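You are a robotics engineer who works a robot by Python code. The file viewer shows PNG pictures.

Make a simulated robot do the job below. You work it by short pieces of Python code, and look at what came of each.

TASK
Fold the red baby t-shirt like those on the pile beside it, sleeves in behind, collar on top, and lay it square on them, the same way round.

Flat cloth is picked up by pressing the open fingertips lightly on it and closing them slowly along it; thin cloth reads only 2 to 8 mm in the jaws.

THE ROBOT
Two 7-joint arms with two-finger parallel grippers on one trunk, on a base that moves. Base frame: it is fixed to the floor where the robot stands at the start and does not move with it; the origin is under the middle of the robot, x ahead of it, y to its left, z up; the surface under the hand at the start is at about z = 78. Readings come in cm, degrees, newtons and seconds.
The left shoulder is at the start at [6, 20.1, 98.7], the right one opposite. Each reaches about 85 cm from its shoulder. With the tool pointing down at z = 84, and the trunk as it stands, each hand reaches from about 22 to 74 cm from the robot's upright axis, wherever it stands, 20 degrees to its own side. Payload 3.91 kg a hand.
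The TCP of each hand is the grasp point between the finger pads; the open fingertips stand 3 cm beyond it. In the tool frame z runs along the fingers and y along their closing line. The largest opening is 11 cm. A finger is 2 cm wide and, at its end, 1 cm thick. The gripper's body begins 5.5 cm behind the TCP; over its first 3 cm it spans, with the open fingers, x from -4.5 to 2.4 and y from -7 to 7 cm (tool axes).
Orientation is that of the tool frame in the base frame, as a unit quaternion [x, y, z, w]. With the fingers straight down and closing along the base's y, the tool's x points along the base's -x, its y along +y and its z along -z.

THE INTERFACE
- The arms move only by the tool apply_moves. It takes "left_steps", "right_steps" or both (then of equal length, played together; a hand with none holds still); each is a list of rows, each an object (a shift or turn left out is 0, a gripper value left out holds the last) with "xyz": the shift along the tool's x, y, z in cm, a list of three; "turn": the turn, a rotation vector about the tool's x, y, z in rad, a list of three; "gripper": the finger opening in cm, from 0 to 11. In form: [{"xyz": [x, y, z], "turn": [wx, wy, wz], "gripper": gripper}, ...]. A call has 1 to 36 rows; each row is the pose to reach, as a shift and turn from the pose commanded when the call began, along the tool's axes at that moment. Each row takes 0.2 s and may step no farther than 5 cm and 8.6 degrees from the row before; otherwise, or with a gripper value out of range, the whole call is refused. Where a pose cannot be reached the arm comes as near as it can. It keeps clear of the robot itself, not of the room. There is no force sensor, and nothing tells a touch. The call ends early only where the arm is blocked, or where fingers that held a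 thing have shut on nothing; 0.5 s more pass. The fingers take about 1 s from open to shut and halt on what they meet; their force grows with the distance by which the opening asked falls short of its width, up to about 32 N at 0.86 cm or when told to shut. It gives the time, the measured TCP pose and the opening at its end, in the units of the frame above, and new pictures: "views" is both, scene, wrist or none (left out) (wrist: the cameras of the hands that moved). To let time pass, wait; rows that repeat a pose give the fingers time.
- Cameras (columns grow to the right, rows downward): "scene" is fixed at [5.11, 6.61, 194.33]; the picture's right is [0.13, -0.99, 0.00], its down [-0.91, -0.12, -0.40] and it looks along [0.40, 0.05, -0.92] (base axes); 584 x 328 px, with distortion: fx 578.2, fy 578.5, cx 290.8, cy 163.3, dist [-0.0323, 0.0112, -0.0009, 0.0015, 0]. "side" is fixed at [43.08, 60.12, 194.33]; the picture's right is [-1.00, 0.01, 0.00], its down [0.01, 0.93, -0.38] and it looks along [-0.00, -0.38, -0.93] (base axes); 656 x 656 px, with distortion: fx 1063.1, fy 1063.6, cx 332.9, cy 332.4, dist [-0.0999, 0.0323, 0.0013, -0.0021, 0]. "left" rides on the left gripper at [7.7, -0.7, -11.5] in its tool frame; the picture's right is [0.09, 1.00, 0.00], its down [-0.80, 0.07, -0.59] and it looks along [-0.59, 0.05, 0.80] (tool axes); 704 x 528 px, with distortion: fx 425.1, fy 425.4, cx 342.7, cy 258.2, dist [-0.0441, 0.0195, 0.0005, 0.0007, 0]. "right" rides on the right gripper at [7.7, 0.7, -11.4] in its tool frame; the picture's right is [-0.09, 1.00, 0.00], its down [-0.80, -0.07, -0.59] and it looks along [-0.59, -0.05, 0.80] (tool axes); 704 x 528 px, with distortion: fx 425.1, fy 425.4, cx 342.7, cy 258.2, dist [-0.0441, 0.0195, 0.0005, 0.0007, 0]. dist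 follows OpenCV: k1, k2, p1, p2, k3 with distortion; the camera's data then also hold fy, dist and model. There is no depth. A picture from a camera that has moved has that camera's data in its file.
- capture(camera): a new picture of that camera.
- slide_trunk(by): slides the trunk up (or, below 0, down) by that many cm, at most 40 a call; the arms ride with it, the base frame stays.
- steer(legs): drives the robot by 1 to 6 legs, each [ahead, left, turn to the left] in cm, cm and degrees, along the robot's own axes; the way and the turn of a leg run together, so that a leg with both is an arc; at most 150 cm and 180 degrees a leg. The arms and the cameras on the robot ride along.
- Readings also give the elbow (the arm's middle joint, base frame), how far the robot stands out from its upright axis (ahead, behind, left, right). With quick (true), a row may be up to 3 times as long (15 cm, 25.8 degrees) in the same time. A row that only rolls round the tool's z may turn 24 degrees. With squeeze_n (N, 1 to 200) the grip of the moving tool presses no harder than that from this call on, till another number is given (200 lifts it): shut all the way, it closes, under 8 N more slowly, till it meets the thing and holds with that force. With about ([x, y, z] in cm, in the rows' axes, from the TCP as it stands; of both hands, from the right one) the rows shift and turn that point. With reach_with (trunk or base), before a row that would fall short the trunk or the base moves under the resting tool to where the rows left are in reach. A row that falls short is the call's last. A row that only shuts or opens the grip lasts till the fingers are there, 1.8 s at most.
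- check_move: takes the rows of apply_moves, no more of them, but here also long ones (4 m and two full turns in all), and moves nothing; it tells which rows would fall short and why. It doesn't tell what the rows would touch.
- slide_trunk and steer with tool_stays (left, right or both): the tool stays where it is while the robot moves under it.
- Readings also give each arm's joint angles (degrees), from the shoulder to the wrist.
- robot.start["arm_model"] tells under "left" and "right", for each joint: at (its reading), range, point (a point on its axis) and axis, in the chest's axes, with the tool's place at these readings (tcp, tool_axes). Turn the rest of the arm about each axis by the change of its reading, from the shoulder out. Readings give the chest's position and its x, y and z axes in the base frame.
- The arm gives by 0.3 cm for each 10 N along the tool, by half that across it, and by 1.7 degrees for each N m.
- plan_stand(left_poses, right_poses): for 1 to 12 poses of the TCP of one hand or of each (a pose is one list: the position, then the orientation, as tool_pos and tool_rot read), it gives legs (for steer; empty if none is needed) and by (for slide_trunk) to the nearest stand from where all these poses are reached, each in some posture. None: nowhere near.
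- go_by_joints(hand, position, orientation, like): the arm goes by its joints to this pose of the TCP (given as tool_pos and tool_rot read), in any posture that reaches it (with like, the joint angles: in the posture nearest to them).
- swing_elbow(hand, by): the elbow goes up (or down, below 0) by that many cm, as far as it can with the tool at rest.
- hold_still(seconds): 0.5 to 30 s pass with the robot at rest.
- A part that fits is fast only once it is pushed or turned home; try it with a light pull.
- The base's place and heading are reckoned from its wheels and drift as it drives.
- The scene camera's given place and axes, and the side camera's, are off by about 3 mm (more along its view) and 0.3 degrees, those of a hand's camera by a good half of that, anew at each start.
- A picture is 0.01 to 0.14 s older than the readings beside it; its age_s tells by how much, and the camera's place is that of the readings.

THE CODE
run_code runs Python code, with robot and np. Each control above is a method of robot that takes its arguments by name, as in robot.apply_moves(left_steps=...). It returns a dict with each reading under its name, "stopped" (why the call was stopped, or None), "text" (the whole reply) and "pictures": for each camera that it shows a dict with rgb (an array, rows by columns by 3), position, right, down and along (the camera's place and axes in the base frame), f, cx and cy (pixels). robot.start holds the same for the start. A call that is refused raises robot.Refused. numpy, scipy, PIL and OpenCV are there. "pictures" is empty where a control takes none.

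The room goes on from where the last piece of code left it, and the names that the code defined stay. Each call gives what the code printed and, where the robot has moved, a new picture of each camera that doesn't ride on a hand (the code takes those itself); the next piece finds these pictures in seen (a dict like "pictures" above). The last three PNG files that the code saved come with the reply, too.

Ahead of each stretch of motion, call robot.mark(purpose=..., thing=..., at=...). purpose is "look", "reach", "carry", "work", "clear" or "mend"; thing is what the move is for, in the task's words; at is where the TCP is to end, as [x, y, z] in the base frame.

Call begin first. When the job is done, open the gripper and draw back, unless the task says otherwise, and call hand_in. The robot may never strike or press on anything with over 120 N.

Request:
begin()

```text
The code runs in /workdir/runs/start0.
t: 0.0
left_tool_pos: [34.71, 41.03, 101.54]
left_tool_rot: [0.0, 1.0, -0.001, -0.001]
left_grip_width: 11.0
left_joint angles: [18.9, 0.0, -3.0, 98.6, -19.3, 74.6, -17.8]
left_elbow: [6.0, 31.7, 130.5]
right_tool_pos: [44.55, -0.66, 110.69]
right_tool_rot: [0.0, 1.0, 0.0, 0.0]
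right_grip_width: 11.0
right_joint angles: [-45.6, 31.7, -13.7, 68.0, -9.6, 92.1, 33.7]
right_elbow: [18.4, -18.1, 130.1]
trunk travel left (down, up): [-43.1, 15.9]
robot x, y, heading: [0.45, 0.05, 0.3]
stands out: [50.0, 29.0, 48.0, 30.0]
chest position: [0.14, 0.09, 98.7]
chest axes: [[1.0, 0.0, -0.0014], [0.0, 1.0, -0.0009], [0.0014, 0.0009, 1.0]]
at 0 s; pictures: scene, side
```

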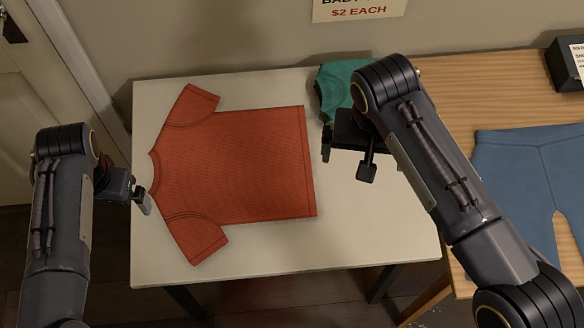

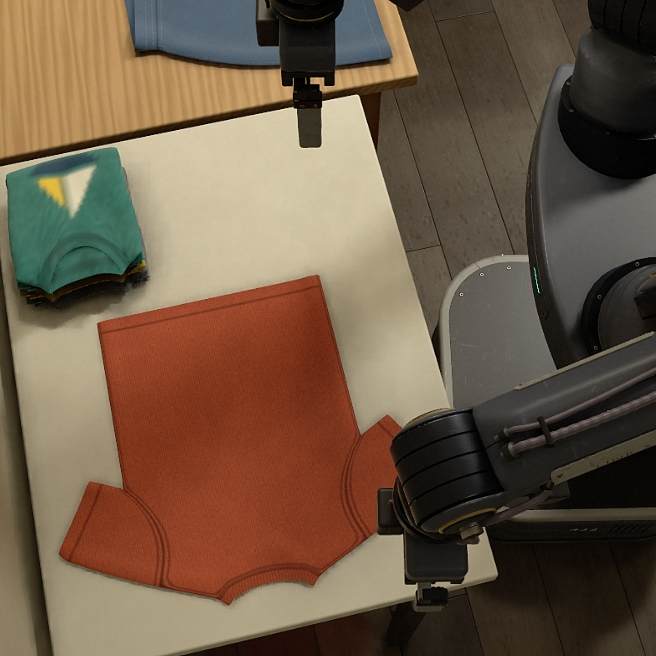

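```python
import cv2, json
from PIL import Image
print(robot.start.keys())
print(robot.start['arm_model'])
P={}
for c in ['scene','side','left','right']:
    r=robot.capture(camera=c)
    P[c]=r['pictures'][c]
    print(c,{k:v for k,v in P[c].items() if k!='rgb'})
def sv(name,a,s=1,box=None):
    if box: a=a[box[1]:box[3],box[0]:box[2]]
    if s!=1: a=cv2.resize(a,None,fx=s,fy=s,interpolation=cv2.INTER_CUBIC)
    Image.fromarray(a).save(name)
sv('l.png',P['left']['rgb']);sv('r.png',P['right']['rgb']);sv('s.png',P['side']['rgb'],4,(0,120,200,340))
```

```text
dict_keys(['stopped', 'text', 't', 'left_tool_pos', 'left_tool_rot', 'left_grip_width', 'left_joint angles', 'left_elbow', 'right_tool_pos', 'right_tool_rot', 'right_grip_width', 'right_joint angles', 'right_elbow', 'trunk travel left (down, up)', 'robot x, y, heading', 'stands out', 'chest position', 'chest axes', 'pictures', 'arm_model'])
{'left': {'at': [18.91, -0.05, -3.01, 98.64, -19.29, 74.58, -17.81], 'range': [[-129.0, 129.0], [-84.0, 118.0], [-147.0, 147.0], [2.0, 152.0], [-164.0, 164.0], [-115.0, 115.0], [-172.0, 172.0]], 'point': [[5.88, 14.55, -15.07], [5.86, 20.05, 0.05], [5.84, 23.52, 9.58], [5.79, 31.6, 31.81], [14.95, 34.56, 29.16], [34.42, 40.83, 23.53], [34.42, 40.84, 16.53]], 'axis': [[-0.0013, 0.3421, 0.9397], [-0.3237, 0.8889, -0.324], [0.0021, -0.3418, -0.9398], [-0.3729, 0.8717, -0.3179], [-0.9177, -0.2957, 0.2654], [-0.3066, 0.9518, 0.0006], [-0.0003, -0.0007, 1.0]], 'slides': [False, False, False, False, False, False, False], 'tcp': [34.43, 40.85, 3.03], 'tool_axes': [[-1.0, -0.0008, -0.0003], [-0.0008, 1.0, 0.0007], [0.0003, 0.0007, -1.0]]}, 'right': {'at': [-45.59, 31.68, -13.71, 68.01, -9.57, 92.07, 33.69], 'range': [[-129.0, 129.0], [-84.0, 118.0], [-147.0, 147.0], [2.0, 152.0], [-164.0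, 164.0], [-115.0, 115.0], [-172.0, 172.0]], 'point': [[5.88, -14.7, -15.1], [5.86, -20.23, 0.01], [9.58, -19.62, 9.43], [18.24, -18.21, 31.4], [26.54, -12.67, 31.8], [44.17, -0.9, 32.64], [44.19, -0.89, 25.64]], 'axis': [[0.0013, 0.3438, -0.9391], [-0.7147, 0.6571, 0.2395], [0.3662, 0.0598, 0.9286], [-0.5531, 0.8165, 0.1655], [0.831, 0.5549, 0.0398], [-0.5553, 0.8317, -0.0006], [0.0034, 0.0015, -1.0]], 'slides': [False, False, False, False, False, False, False], 'tcp': [44.24, -0.87, 12.14], 'tool_axes': [[-1.0, -0.0008, -0.0034], [-0.0008, 1.0, 0.0015], [0.0034, 0.0015, -1.0]]}}
scene {'position': array([  5.11,   6.61, 194.33]), 'right': array([ 0.1264, -0.992 ,  0.    ]), 'down': array([-0.9087, -0.1157, -0.4012]), 'along': array([ 0.398 ,  0.0507, -0.916 ]), 'f': 578.2, 'cx': 290.8, 'cy': 163.3, 'fy': 578.5, 'dist': array([-0.0323,  0.0112, -0.0009,  0.0015,  0.    ]), 'model': 'radial', 'age_s': 0.036}
side {'position': array([ 43.08,  60.12, 194.33]), 'right': array([-0.9999,  0.0115,  0.    ]), 'down': array([ 0.0106,  0.9258, -0.3778]), 'along': array([-0.0043, -0.3778, -0.9259]), 'f': 1063.1, 'cx': 332.9, 'cy': 332.4, 'fy': 1063.6, 'dist': array([-0.0999,  0.0323,  0.0013, -0.0021,  0.    ]), 'model': 'radial', 'age_s': 0.034}
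left {'position': array([ 27.04,  40.29, 112.96]), 'right': array([-0.0898,  0.996 , -0.0016]), 'down': array([0.8029, 0.0733, 0.5916]), 'along': array([ 0.5893,  0.0518, -0.8063]), 'f': 425.1, 'cx': 342.7, 'cy': 258.2, 'fy': 425.4, 'dist': array([-0.0441,  0.0195,  0.0005,  0.0007,  0.    ]), 'model': 'radial', 'age_s': 0.027}
right {'position': array([ 36.83,  -0.14, 122.21]), 'right': array([ 8.630e-02,  9.963e-01, -9.000e-04]), 'down': array([ 0.8013, -0.0688,  0.5943]), 'along': array([ 0.592 , -0.0521, -0.8043]), 'f': 425.1, 'cx': 342.7, 'cy': 258.2, 'fy': 425.4, 'dist': array([-0.0441,  0.0195,  0.0005,  0.0007,  0.    ]), 'model': 'radial', 'age_s': 0.054}
at 0 s; pictures: l.png, r.png, s.png
```

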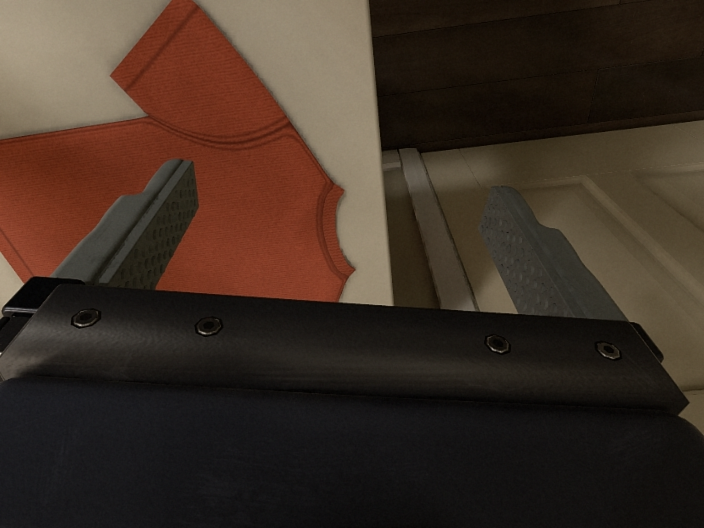

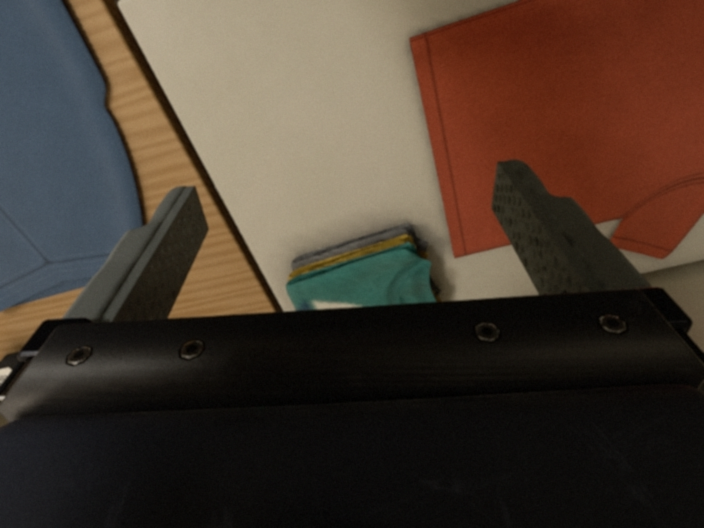

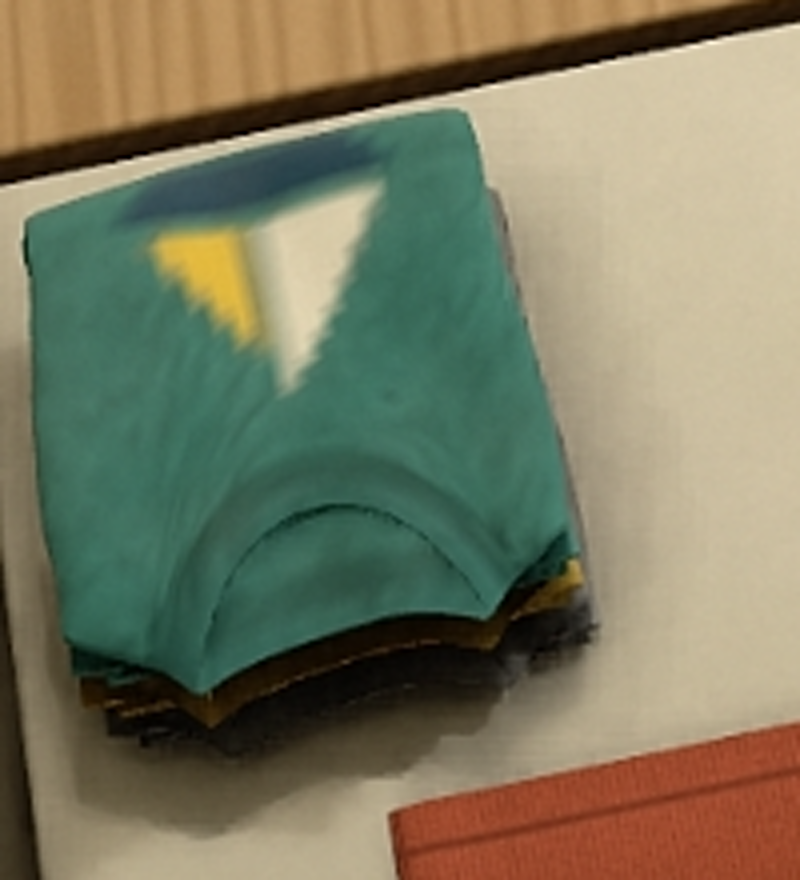

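```python
def ray(p,u,v):
    K=np.array([[p['f'],0,p['cx']],[0,p.get('fy',p['f']),p['cy']],[0,0,1]])
    n=cv2.undistortPoints(np.array([[[u,v]]],float),K,np.array(p['dist'],float))[0,0]
    d=n[0]*np.array(p['right'])+n[1]*np.array(p['down'])+np.array(p['along'])
    return np.array(p['position'],float),d/np.linalg.norm(d)
def onz(p,u,v,z):
    o,d=ray(p,u,v); return o+d*(z-o[2])/d[2]
def proj(p,X):
    X=np.atleast_2d(np.array(X,float))-np.array(p['position'])
    c=np.stack([X@np.array(p['right']),X@np.array(p['down']),X@np.array(p['along'])],1)
    K=np.array([[p['f'],0,p['cx']],[0,p.get('fy',p['f']),p['cy']],[0,0,1]])
    return cv2.projectPoints(c,np.zeros(3),np.zeros(3),K,np.array(p['dist'],float))[0][:,0]
def tri(obs):
    A=np.zeros((3,3));b=np.zeros(3);R=[]
    for p,u,v in obs:
        o,d=ray(p,u,v);M=np.eye(3)-np.outer(d,d);A+=M;b+=M@o;R.append((o,M))
    X=np.linalg.solve(A,b)
    return X,[round(float(np.linalg.norm(M@(X-o))),2) for o,M in R]
np.set_printoptions(precision=2,suppress=True)
sv('a.png',P['scene']['rgb'],4,(120,40,420,300))
sv('b.png',P['side']['rgb'],2,(0,240,520,656))
sv('c.png',P['right']['rgb'],4,(270,200,480,330))
```

```text
at 0 s; pictures: a.png, b.png, c.png
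```

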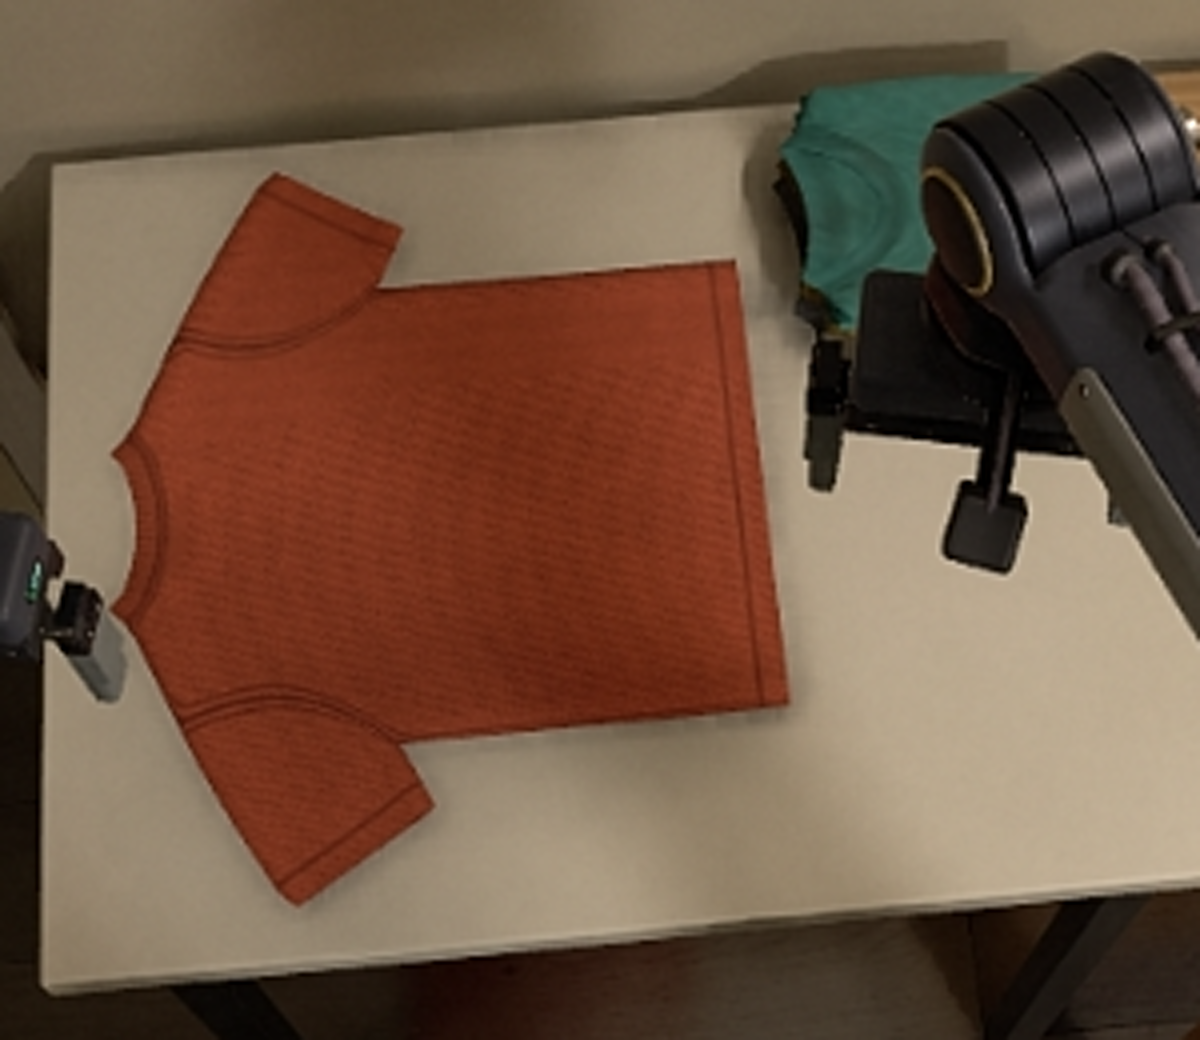

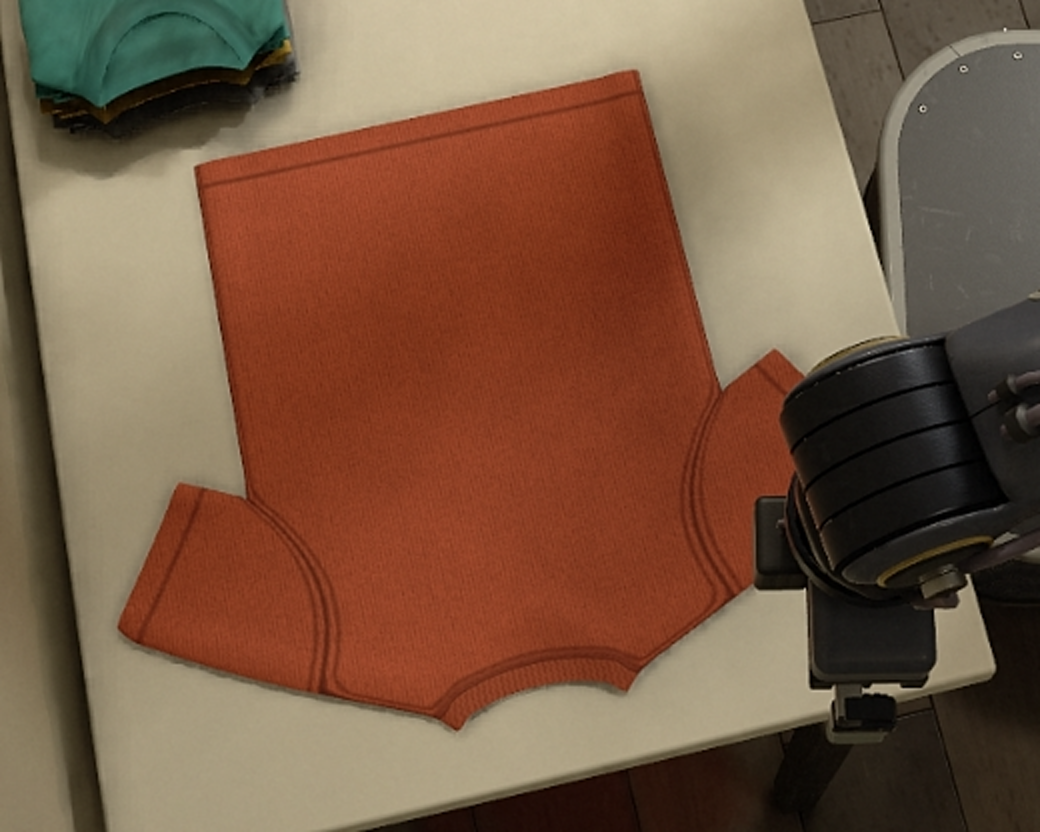

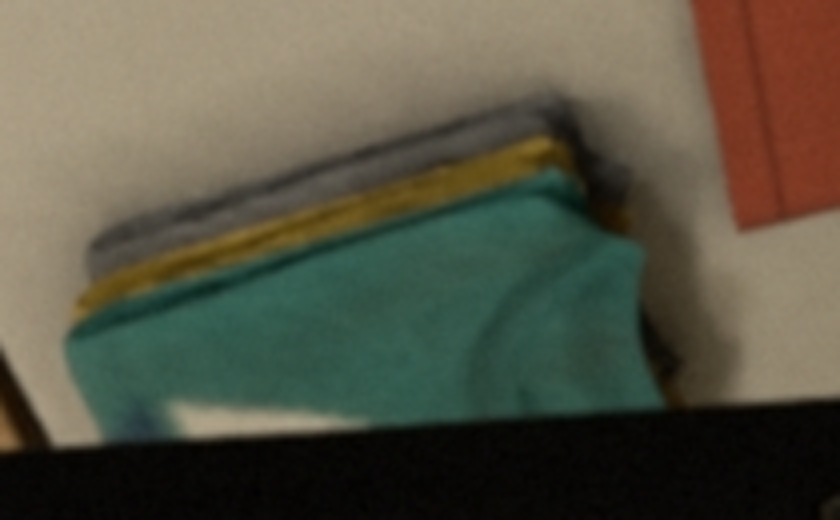

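```python
S,D,L,R_=P['scene'],P['side'],P['left'],P['right']
a=lambda x,y:(S,120+(x+.5)/4-.5,40+(y+.5)/4-.5)
b=lambda x,y:(D,(x+.5)/2-.5,240+(y+.5)/2-.5)
c=lambda x,y:(R_,270+(x+.5)/4-.5,200+(y+.5)/4-.5)
s=lambda x,y:(D,(x+.5)/4-.5,120+(y+.5)/4-.5)
pts={'hem_far':[a(736,261),b(196,166),c(738,232)],
'hem_near':[a(790,704),b(638,70),(R_,410,38)],
'pit_far':[a(379,289),b(247,497)],
'pit_near':[a(402,742),b(721,391),(L,149,117)],
'slv_far_lo':[a(403,229),b(179,484),(R_,666,258)],
'slv_far_hi':[a(277,172),b(118,628)],
'slv_near_lo':[a(435,804),b(775,348),(L,110,75)],
'col_far':[a(112,454),b(458,730),(L,355,269)],
'col_near':[a(110,609),b(627,692),(L,344,190)],
'tab_nl':[a(42,988),b(995,672)],
'tab_nr':[(S,441,257),(D,359,96),(R_,119,2)],
'p_colfar':[a(780,152),s(207,692)],
'p_colnear':[a(803,283),s(490,619),c(641,250)],
'p_shnear':[s(568,535),c(560,178)],
'p_botnear':[s(468,112),c(68,340)],
'p_shfar':[a(803,95),s(66,637)],
}
for k,o in pts.items():
    X,e=tri(o); print(k,X,e,[onz(p,u,v,78.3)[:2] for p,u,v in o])
print('slv_near_hi',onz(*a(297,907),78.3))
print('tab far l',onz(*a(52,165),78))
```

```text
hem_far [70.3  11.52 78.48] [0.43, 0.23, 0.27] [array([70.39, 11.96]), array([70.44, 11.21]), array([70.28, 11.3 ])]
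hem_near [44.09  5.67 78.93] [0.34, 0.12, 0.25] [array([44.29,  6.01]), array([44.16,  5.25]), array([44.15,  5.5 ])]
pit_far [65.79 31.65 79.16] [0.24, 0.24] [array([66.02, 31.95]), array([66.16, 31.29])]
pit_near [39.42 25.69 78.99] [0.13, 0.19, 0.19] [array([39.62, 25.94]), array([39.58, 25.41]), array([39.48, 25.35])]
slv_far_lo [67.41 31.67 84.81] [1.86, 1.22, 1.32] [array([70.07, 31.28]), array([70.04, 30.52]), array([72.71, 39.08])]
slv_far_hi [72.43 38.9  79.4 ] [0.16, 0.16] [array([72.92, 39.28]), array([72.85, 38.59])]
slv_near_lo [36.28 23.36 79.35] [0.15, 0.25, 0.18] [array([36.54, 23.66]), array([36.44, 22.89]), array([36.38, 22.84])]
col_far [53.87 44.28 78.37] [0.46, 0.2, 0.44] [array([53.95, 44.79]), array([54.06, 44.19]), array([53.63, 43.9 ])]
col_near [44.78 42.31 78.7 ] [0.39, 0.2, 0.44] [array([44.96, 42.84]), array([44.99, 42.26]), array([44.73, 41.95])]
tab_nl [24.78 41.61 78.16] [0.25, 0.25] [array([24.55, 41.71]), array([25.01, 41.49])]
tab_nr [ 38.68 -20.27  78.62] [0.24, 0.07, 0.21] [array([ 38.61, -20.15]), array([ 38.74, -20.48]), array([ 38.77, -20.64])]
p_colfar [74.54  9.98 84.08] [0.2, 0.2] [array([77.96, 10.27]), array([76.37,  7.2 ])]
p_colnear [66.75  7.52 83.44] [0.44, 0.18, 0.29] [array([69.45,  8.  ]), array([67.94,  4.9 ]), array([70.74,  8.21])]
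p_shnear [64.55  4.78 83.19] [0.3, 0.3] [array([65.74,  2.1 ]), array([67.68,  5.57])]
p_botnear [68.61 -9.65 83.6 ] [0.06, 0.06] [array([ 69.86, -13.04]), array([ 72.91, -10.9 ])]
p_shfar [78.16  8.91 85.07] [0.57, 0.57] [array([82.06,  9.35]), array([80.87,  5.31])]
slv_near_hi [30.29 29.74 78.3 ]
tab far l [71.92 52.63 78.  ]
at 0 s; pictures: none, as the robot has not moved
```

```python
O=np.array([57.2,8.45,0]);ang=np.radians(12.7)
U=np.array([np.cos(ang),np.sin(ang),0]);V=np.array([-np.sin(ang),np.cos(ang),0]);Z=np.array([0,0,1.])
W=lambda u,v,z:O+u*U+v*V+z*Z
def uv(X): X=np.array(X,float); d=np.array([X[0],X[1],0])-O; return np.array([d@U,d@V]+([X[2]] if len(X)>2 else []))
print(proj(D,[[6,14.6,83.6],[6,-14.6,83.6]]))
for z in (70,78,85,95): print(z,onz(D,527,220,z),onz(D,545,340,z),onz(D,558,70,z))
for z in (15,25,35): print('base',z,onz(D,440,330,z),onz(D,500,255,z))
def ortho(p,z,u0=-30,u1=30,v0=-28,v1=44,s=14,grid=5):
    # picture: right = -v, up = +u
    vs=v1-(np.arange(int((v1-v0)*s))+.5)/s; us=u1-(np.arange(int((u1-u0)*s))+.5)/s
    vv,uu=np.meshgrid(vs,us)
    X=O+uu.reshape(-1,1)*U+vv.reshape(-1,1)*V+z*Z
    q=proj(p,X).reshape(len(us),len(vs),2).astype(np.float32)
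    im=cv2.remap(np.ascontiguousarray(p['rgb']),q[...,0],q[...,1],cv2.INTER_CUBIC)
    if grid:
        ov=im.copy()
        for u in range(int(np.ceil(u0/grid))*grid,int(u1)+1,grid):
            y=int((u1-u)*s);cv2.line(ov,(0,y),(ov.shape[1],y),(0,255,255),1);cv2.putText(im,str(u),(2,y-2),0,.45,(255,255,255),1);cv2.putText(ov,str(u),(2,y-2),0,.45,(255,255,255),1)
        for v in range(int(np.ceil(v0/grid))*grid,int(v1)+1,grid):
            x=int((v1-v)*s);cv2.line(ov,(x,0),(x,ov.shape[0]),(0,255,255),1);cv2.putText(im,str(v),(x+2,12),0,.45,(255,255,255),1);cv2.putText(ov,str(v),(x+2,12),0,.45,(255,255,255),1)
        im=cv2.addWeighted(im,.75,ov,.25,0)
    return im
sv('a.png',ortho(D,78.5));sv('b.png',ortho(D,83.6,0,28,-26,4,30,2))
sv('c.png',np.clip(P['side']['rgb'].astype(float)*1.8,0,255).astype(np.uint8),2,(340,0,656,656))
from scipy.spatial.transform import Rotation as Rot
def toolR(xdir,tilt=0,toward=None):
    x=np.array(xdir,float);z=-Z;M=np.stack([x,np.cross(z,x),z],1)
    if tilt: M=Rot.from_rotvec(np.cross(Z,toward)*np.radians(tilt)).as_matrix()@M  # body leans toward 'toward'
    return M
pose=lambda p,M:list(map(float,p))+list(map(float,Rot.from_matrix(M).as_quat()))
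r=robot.plan_stand(left_poses=[pose(W(20,25,81),toolR(V)),pose(W(-20,25,81),toolR(V))],right_poses=[pose(W(12.4,2,81),toolR(-V)),pose(W(-12.4,2,81),toolR(-V))])
print(r['text'])
```

```text
[[653.5  326.37]
 [622.8  110.25]]
70 [16.54 -6.43 70.  ] [15.66 10.73 70.  ] [  9.97 -30.59  70.  ]
78 [18.25 -2.15 78.  ] [17.43 13.91 78.  ] [ 12.1  -24.75  78.  ]
85 [19.74  1.6  85.  ] [18.97 16.69 85.  ] [ 13.96 -19.64  85.  ]
95 [21.87  6.95 95.  ] [21.18 20.66 95.  ] [ 16.62 -12.35  95.  ]
base 15 [ 22.68 -13.3   15.  ] [ 10.56 -28.45  15.  ]
base 25 [23.82 -9.21 25.  ] [ 12.37 -23.51  25.  ]
base 35 [24.96 -5.12 35.  ] [ 14.18 -18.57  35.  ]
legs: [[15.0, 7.5, 0.0], [0.0, 0.0, 15.0]]
by: -10.0
at 0 s; pictures: scene, side, a.png, b.png, c.png
```

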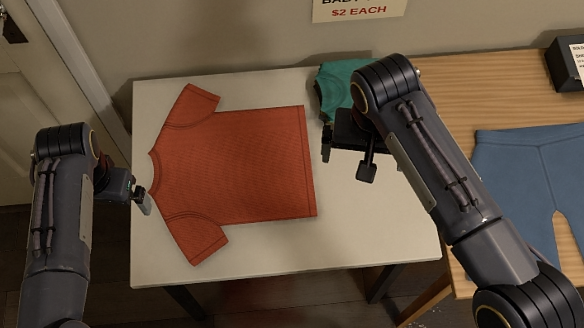

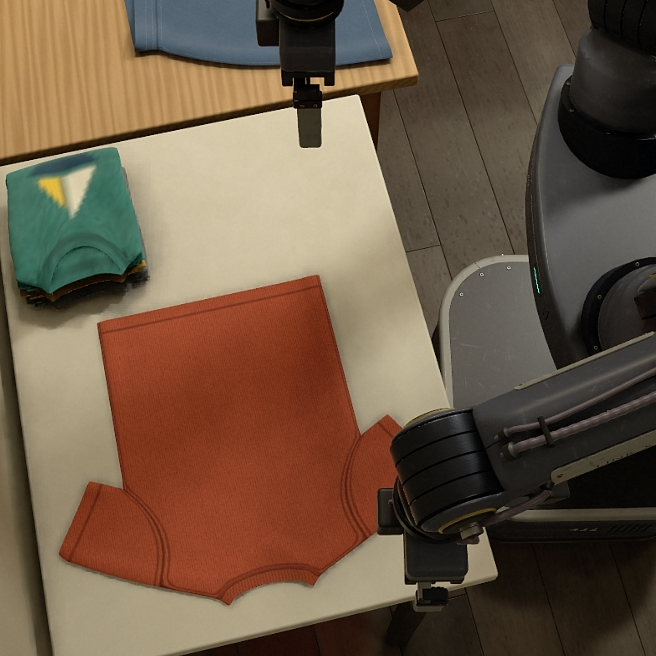

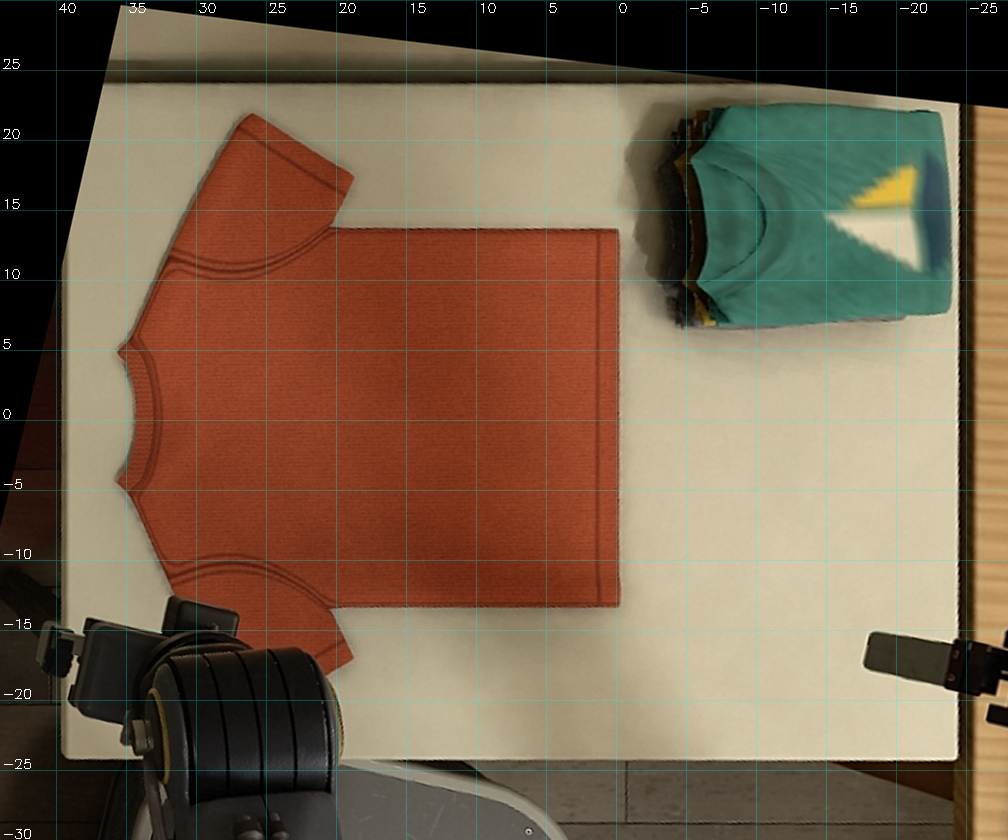

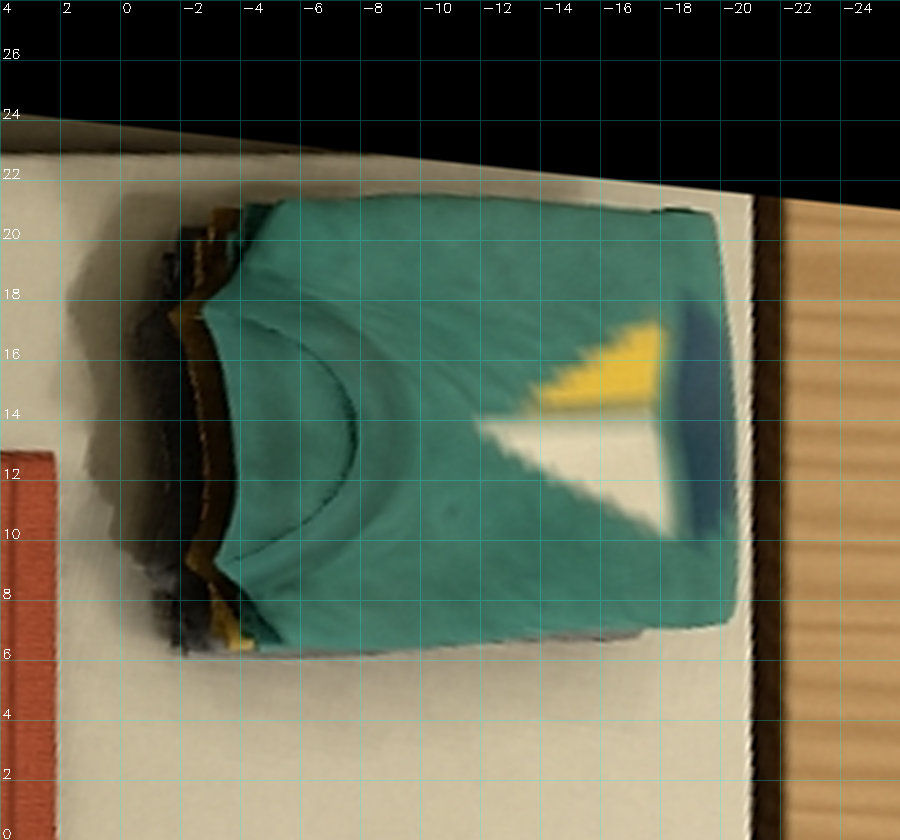

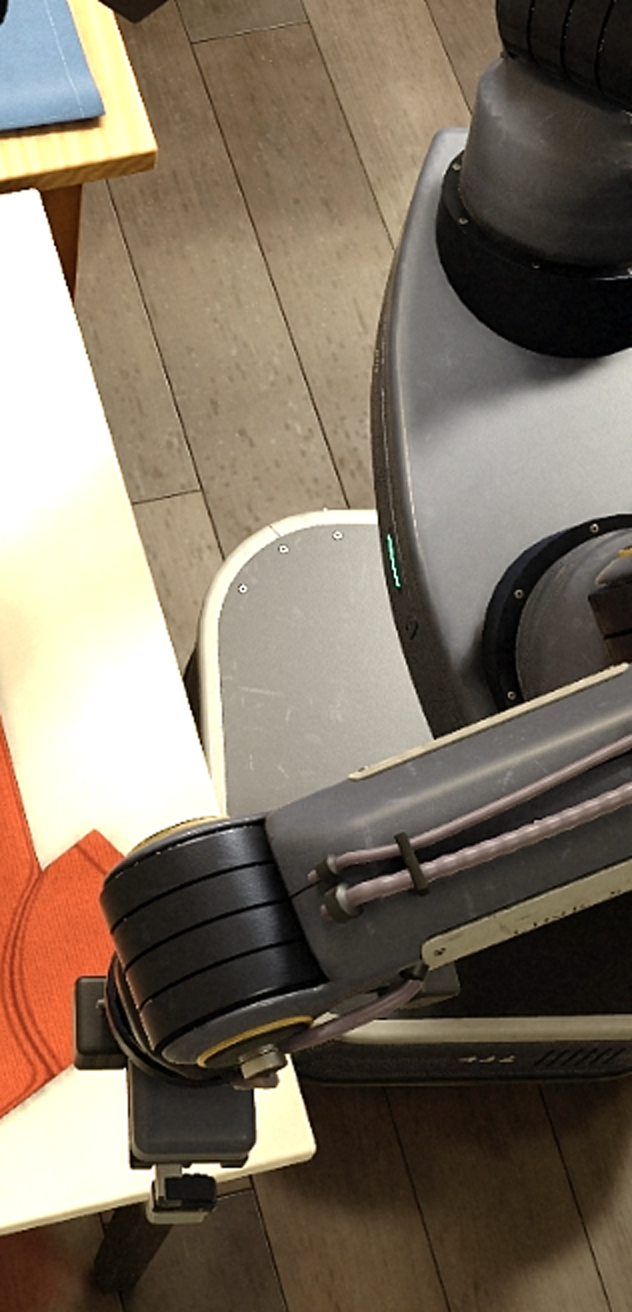

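```python
br=lambda a,g=2.2:(255*(a/255.)**(1/g)).astype(np.uint8)
sv('a.png',br(L['rgb'],1.6),4,(350,100,560,330))
sv('b.png',br(S['rgb'],1.6),2)
sv('c.png',br(R_['rgb'],1.4),4,(560,180,704,330))
for q in [(385,150),(400,149),(415,148),(430,153),(700,120)]: print(q,uv(onz(L,*q,0)))
```

```text
(385, 150) [24.22 43.2   0.  ]
(400, 149) [24.47 47.36  0.  ]
(415, 148) [24.71 51.51  0.  ]
(430, 153) [26.71 55.63  0.  ]
(700, 120) [ 26.28 128.52   0.  ]
at 0 s; pictures: a.png, b.png, c.png
```

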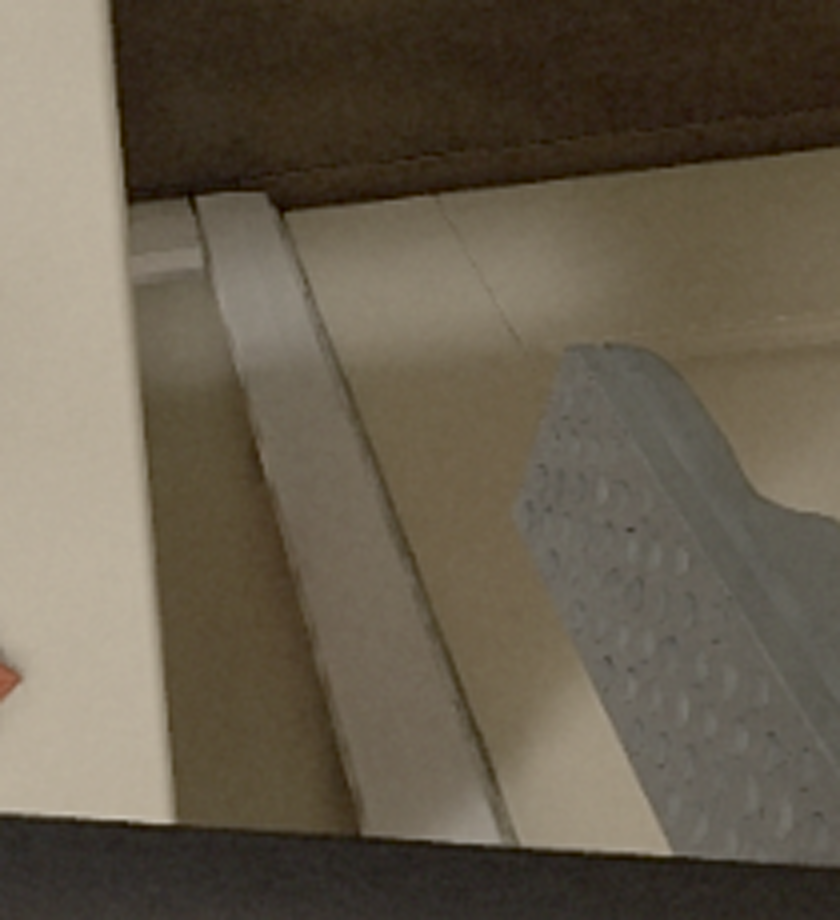

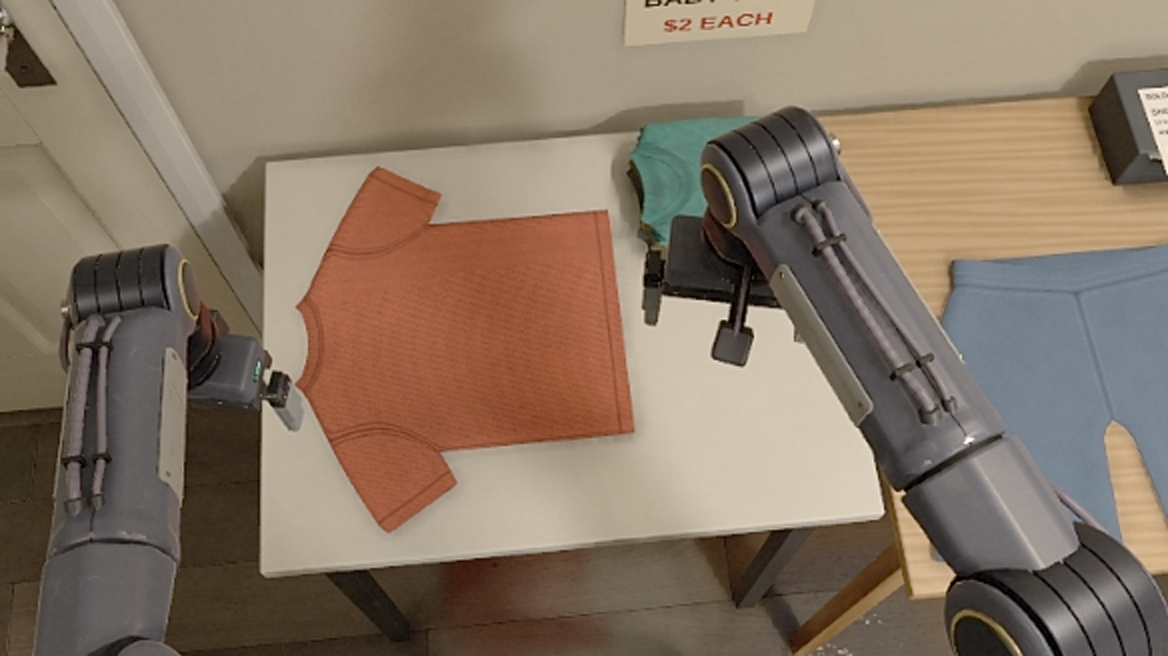

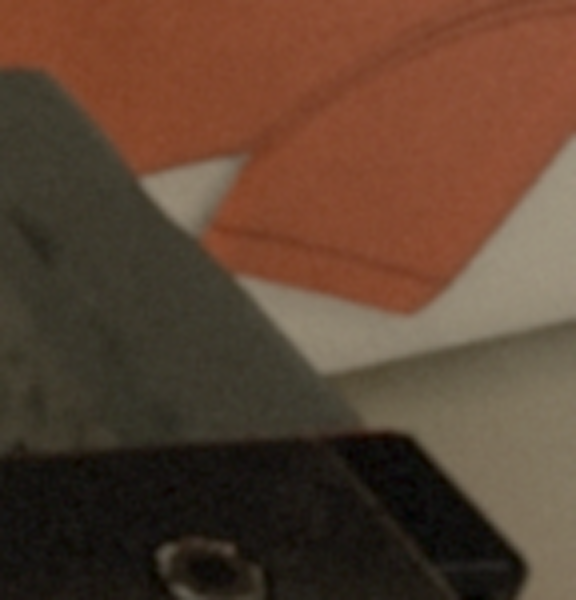

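```python
print('legs',uv(onz(S,200,320,0)),uv(onz(S,372,303,0)),uv(onz(S,397,324,0)))
# gripper rail ends, in the tool frame
Ml=Rot.from_quat(robot.start['left_tool_rot']).as_matrix();pl=np.array(robot.start['left_tool_pos'])
for q in [(55,285),(625,322),(0,380),(690,405)]:
    o,d=ray(L,*q);o=Ml.T@(o-pl);d=Ml.T@d;print(q,o+d*(2.4-o[0])/d[0])
robot.mark(purpose='reach',thing='red baby t-shirt',at=list(map(float,W(18,24.5,81))))
r=robot.steer(legs=[[8.5,3.7,12.4]])
print(r['text'])
last=r
for c in ['scene','side','left','right']:
    P[c]=robot.capture(camera=c)['pictures'][c]; print(c,P[c]['position'],P[c]['along'])
sv('l.png',P['left']['rgb']);sv('r.png',P['right']['rgb'])
```

```text
legs [-19.7   36.71   0.  ] [-19.52 -20.46   0.  ] [-27.08 -27.61   0.  ]
(55, 285) [ 2.4  -5.49 -5.63]
(625, 322) [ 2.4   5.21 -5.6 ]
(0, 380) [ 2.4  -5.16 -7.69]
(690, 405) [ 2.4   5.27 -7.45]
t: 1.5
left_tool_pos: [33.11, 52.3, 101.51]
left_tool_rot: [-0.111, 0.994, -0.001, -0.002]
left_grip_width: 11.0
left_joint angles: [18.9, 0.0, -3.0, 98.6, -19.2, 74.7, -17.8]
left_elbow: [7.1, 36.9, 130.5]
right_tool_pos: [51.84, 13.79, 110.7]
right_tool_rot: [-0.111, 0.994, -0.001, -0.001]
right_grip_width: 11.0
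right_joint angles: [-45.6, 31.8, -13.7, 67.8, -9.6, 92.3, 33.6]
right_elbow: [30.1, -8.9, 130.1]
trunk travel left (down, up): [-43.1, 15.9]
robot x, y, heading: [8.12, 4.65, 12.6]
stands out: [50.0, 29.0, 48.0, 30.0]
chest position: [8.31, 4.8, 98.7]
chest axes: [[0.9757, 0.2189, -0.0017], [-0.2189, 0.9757, -0.0011], [0.0014, 0.0014, 1.0]]
scene [  5.11   6.62 194.33] [ 0.4   0.05 -0.92]
side [ 43.08  60.12 194.33] [-0.   -0.38 -0.93]
left [ 25.78  49.92 112.93] [ 0.56  0.18 -0.81]
right [ 44.16  12.63 122.21] [ 0.59  0.08 -0.81]
at 2 s; pictures: scene, side, l.png, r.png
```

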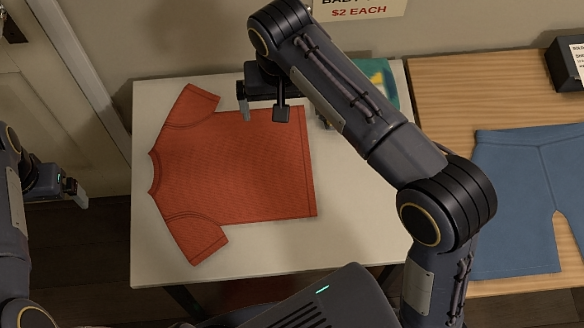

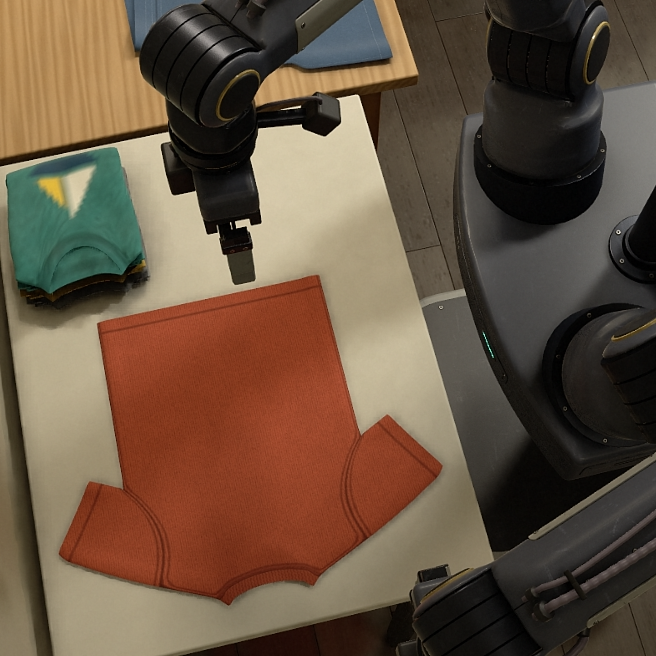

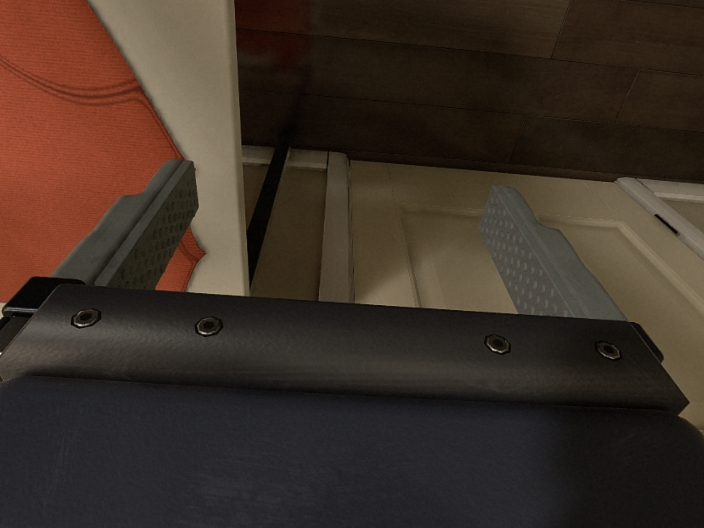

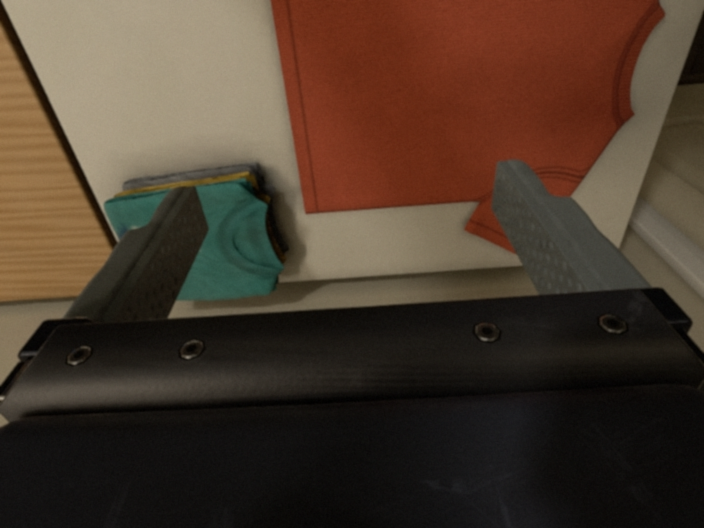

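```python
S2,D2,L2,R2=P['scene'],P['side'],P['left'],P['right']
for k,q in dict(hem_far=(306,213),col_far=(633,115),col_near=(664,12),slv_far_lo=(464,229)).items(): print(k,uv(onz(R2,*q,78.4)))
print('L col_far',uv(onz(L2,205,252,78.4)))
print('wall base',[uv(onz(L2,*q,0)) for q in [(250,145),(320,151),(400,164)]])
print('side', [uv(onz(D2,*q,78.4)) for q in [(442,467),(387.5,414),(59,554),(89,482),(98,322.5),(319,275)]])
cmd={h:(np.array(last[h+'_tool_pos'],float),Rot.from_quat(last[h+'_tool_rot']).as_matrix()) for h in ('left','right')}
grip={'left':11.,'right':11.}
from scipy.spatial.transform import Slerp
from scipy.interpolate import PchipInterpolator
def rows_of(h,path):
    p0,M0=cmd[h];out=[]
    for p,M,g in path:
        out.append({'xyz':[float(x) for x in M0.T@(p-p0)],'turn':[float(x) for x in Rot.from_matrix(M0.T@M).as_rotvec()],'gripper':float(g)})
    return out
def steps(h,path):
    p,M=cmd[h];a=b=0
    for q,N,g in path:
        a=max(a,np.linalg.norm(q-p));b=max(b,np.degrees(Rot.from_matrix(M.T@N).magnitude()));p,M=q,N
    return round(a,2),round(b,2)
def ease(n,k=.6):
    t=np.arange(1,n+1)/n
    return (1-k)*t+k*(.5-.5*np.cos(np.pi*t))
def spline(h,keys,n,k=.6,start=None):
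    # keys: (s in 0..1, pos, M, grip)
    p0,M0,g0=start if start else (*cmd[h],grip[h])
    ss=[0]+[x[0] for x in keys];ps=[p0]+[x[1] for x in keys];Ms=[M0]+[x[2] for x in keys];gs=[g0]+[x[3] for x in keys]
    f=PchipInterpolator(ss,np.array(ps));sl=Slerp(ss,Rot.from_matrix(np.array(Ms)))
    t=np.clip(ease(n,k),0,1)
    return [(f(x),sl(x).as_matrix(),float(np.interp(x,ss,gs))) for x in t]
def report(r):
    for h in ('left','right'):
        p=np.array(r[h+'_tool_pos']);M=Rot.from_quat(r[h+'_tool_rot']).as_matrix()
        print(h,'uvz',uv(p),'err',uv(p)-uv(cmd[h][0]),'rot err',np.degrees(Rot.from_matrix(M@cmd[h][1].T).as_rotvec()),'grip',r[h+'_grip_width'],r[h+'_joint angles'],'elbow',uv(r[h+'_elbow']))
    print('t',r['t'],'stopped',r['stopped'],'chest',r['chest position'])
def go(left=None,right=None,views='none',**kw):
    global last
    a={}
    if left: a['left_steps']=rows_of('left',left)
    if right: a['right_steps']=rows_of('right',right)
    if views!='none': a['views']=views
    r=robot.apply_moves(**a,**kw);last=r
    for h,pa in (('left',left),('right',right)):
        if pa: cmd[h]=(pa[-1][0].copy(),pa[-1][1].copy());grip[h]=pa[-1][2]
    report(r)
    if r['stopped']: print(r['text'])
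    return r
def chk(left=None,right=None):
    a={}
    if left: a['left_steps']=rows_of('left',left);print('L steps',steps('left',left))
    if right: a['right_steps']=rows_of('right',right);print('R steps',steps('right',right))
    print(robot.check_move(**a)['text'])
def snap(*cams):
    for c in cams: P[c]=robot.capture(camera=c)['pictures'][c]
for xl,xr in ((V,-V),(-V,V)):
    pl_=spline('left',[(1,W(19.5,25,81),toolR(xl),3.5)],16)
    pr_=spline('right',[(1,W(12.4,2,81),toolR(xr),3.5)],16)
    chk(pl_,pr_)
```

```text
hem_far [13.31  0.26 78.4 ]
col_far [ 4.48 35.68 78.4 ]
col_near [-4.93 35.59 78.4 ]
slv_far_lo [17.17 19.17 78.4 ]
L col_far [ 4.08 35.72 78.4 ]
wall base [array([24.36, 25.4 ,  0.  ]), array([24.43, 44.83,  0.  ]), array([26.26, 67.67,  0.  ])]
side [array([-21.5 ,  26.18,  78.4 ]), array([-17.09,  18.72,  78.4 ]), array([21.85, 26.02, 78.4 ]), array([17.39, 18.76, 78.4 ]), array([13.48, -0.2 , 78.4 ]), array([-13.44,  -0.17,  78.4 ])]
L steps (np.float64(3.8), np.float64(7.52))
R steps (np.float64(2.86), np.float64(7.51))
every row is in reach
L steps (np.float64(3.8), np.float64(7.51))
R steps (np.float64(2.86), np.float64(7.52))
every row is in reach
at 2 s; pictures: scene, side
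```

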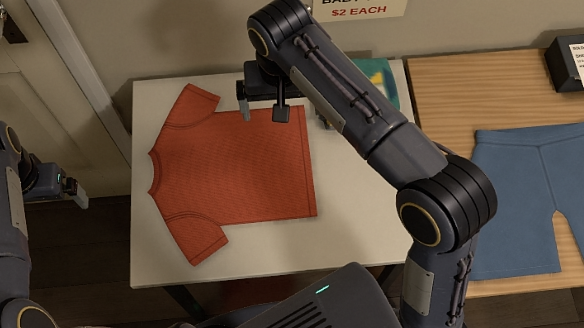

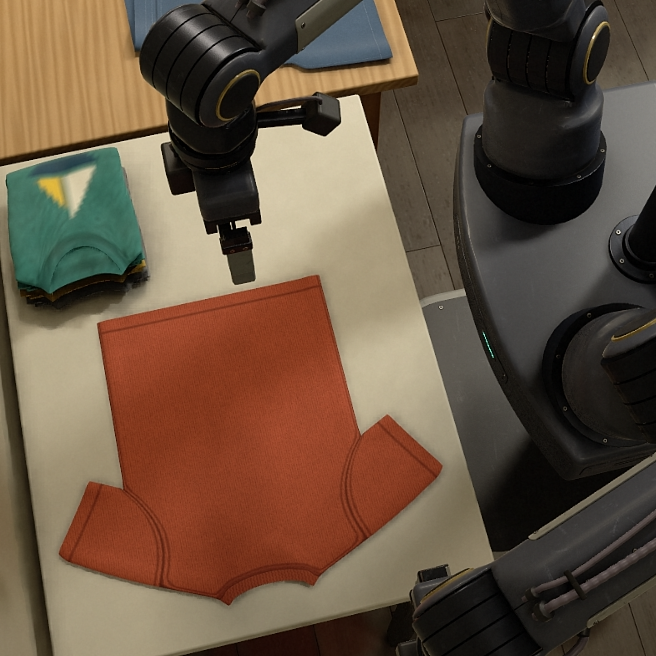

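```python
ML,MR=toolR(V),toolR(-V)
robot.mark(purpose='reach',thing='far sleeve and hem corner of the red t-shirt',at=list(map(float,W(18.85,25,81.2))))
def mid(h,M,f): return Slerp([0,1],Rot.from_matrix([cmd[h][1],M]))(f).as_matrix()
pl_=spline('left',[(.75,W(15,27,90),mid('left',ML,.9),4.2),(1,W(18.85,25,84),ML,3.5)],16)
pr_=spline('right',[(.75,W(9.8,2.6,90.5),mid('right',MR,.9),4.0),(1,W(11.3,2,84),MR,3.2)],16)
chk(pl_,pr_)
r=go(pl_,pr_)
snap('left','right')
sv('l.png',P['left']['rgb']);sv('r.png',P['right']['rgb'])
```

```text
L steps (np.float64(4.22), np.float64(9.03))
R steps (np.float64(2.69), np.float64(9.02))
every row is in reach
Traceback (most recent call last):
  File "code8", line 8, in <module>
    r=go(pl_,pr_)
  File "code7", line 42, in go
    r=robot.apply_moves(**a,**kw);last=r
Refused: row 7 steps farther than a row can; nothing moved
at 2 s; pictures: scene, side
```

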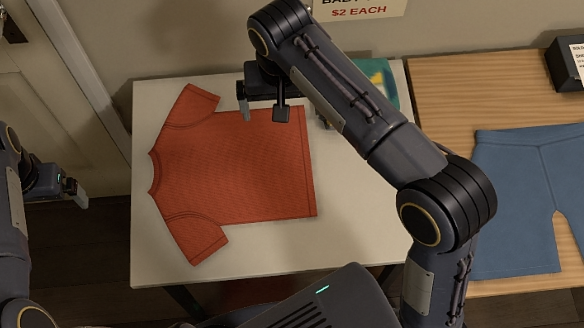

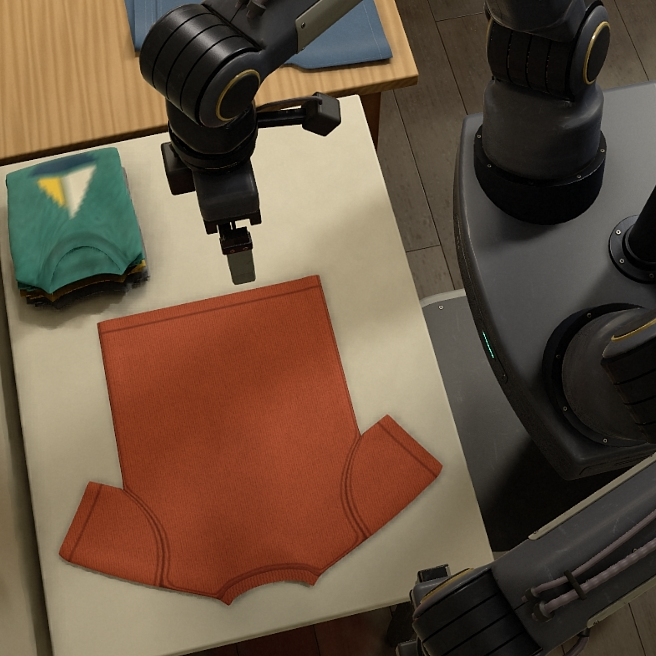

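```python
pl_=spline('left',[(.75,W(15,27,90),mid('left',ML,.88),4.2),(1,W(18.85,25,84),ML,3.5)],18)
pr_=spline('right',[(.75,W(9.8,2.6,90.5),mid('right',MR,.88),4.0),(1,W(11.3,2,84),MR,3.2)],18)
chk(pl_,pr_)
r=go(pl_,pr_)
snap('left','right')
sv('l.png',P['left']['rgb']);sv('r.png',P['right']['rgb'])
```

```text
L steps (np.float64(3.74), np.float64(7.85))
R steps (np.float64(2.39), np.float64(7.84))
every row is in reach
left uvz [18.73 24.82 84.21] err [-0.12 -0.18  0.21] rot err [-0.02  0.16 -0.11] grip 3.52 [0.5, 67.6, 14.7, 38.1, -34.3, 79.2, -76.8] elbow [-11.38  31.83 110.7 ]
right uvz [11.23  1.85 84.07] err [-0.07 -0.15  0.07] rot err [ 0.3   0.2  -0.04] grip 3.28 [-15.3, 60.2, 2.7, 61.2, -23.3, 66.4, -62.4] elbow [-14.4  -11.57 117.2 ]
t 6.5 stopped None chest [8.45, 4.74, 98.7]
at 6 s; pictures: scene, side, l.png, r.png
```

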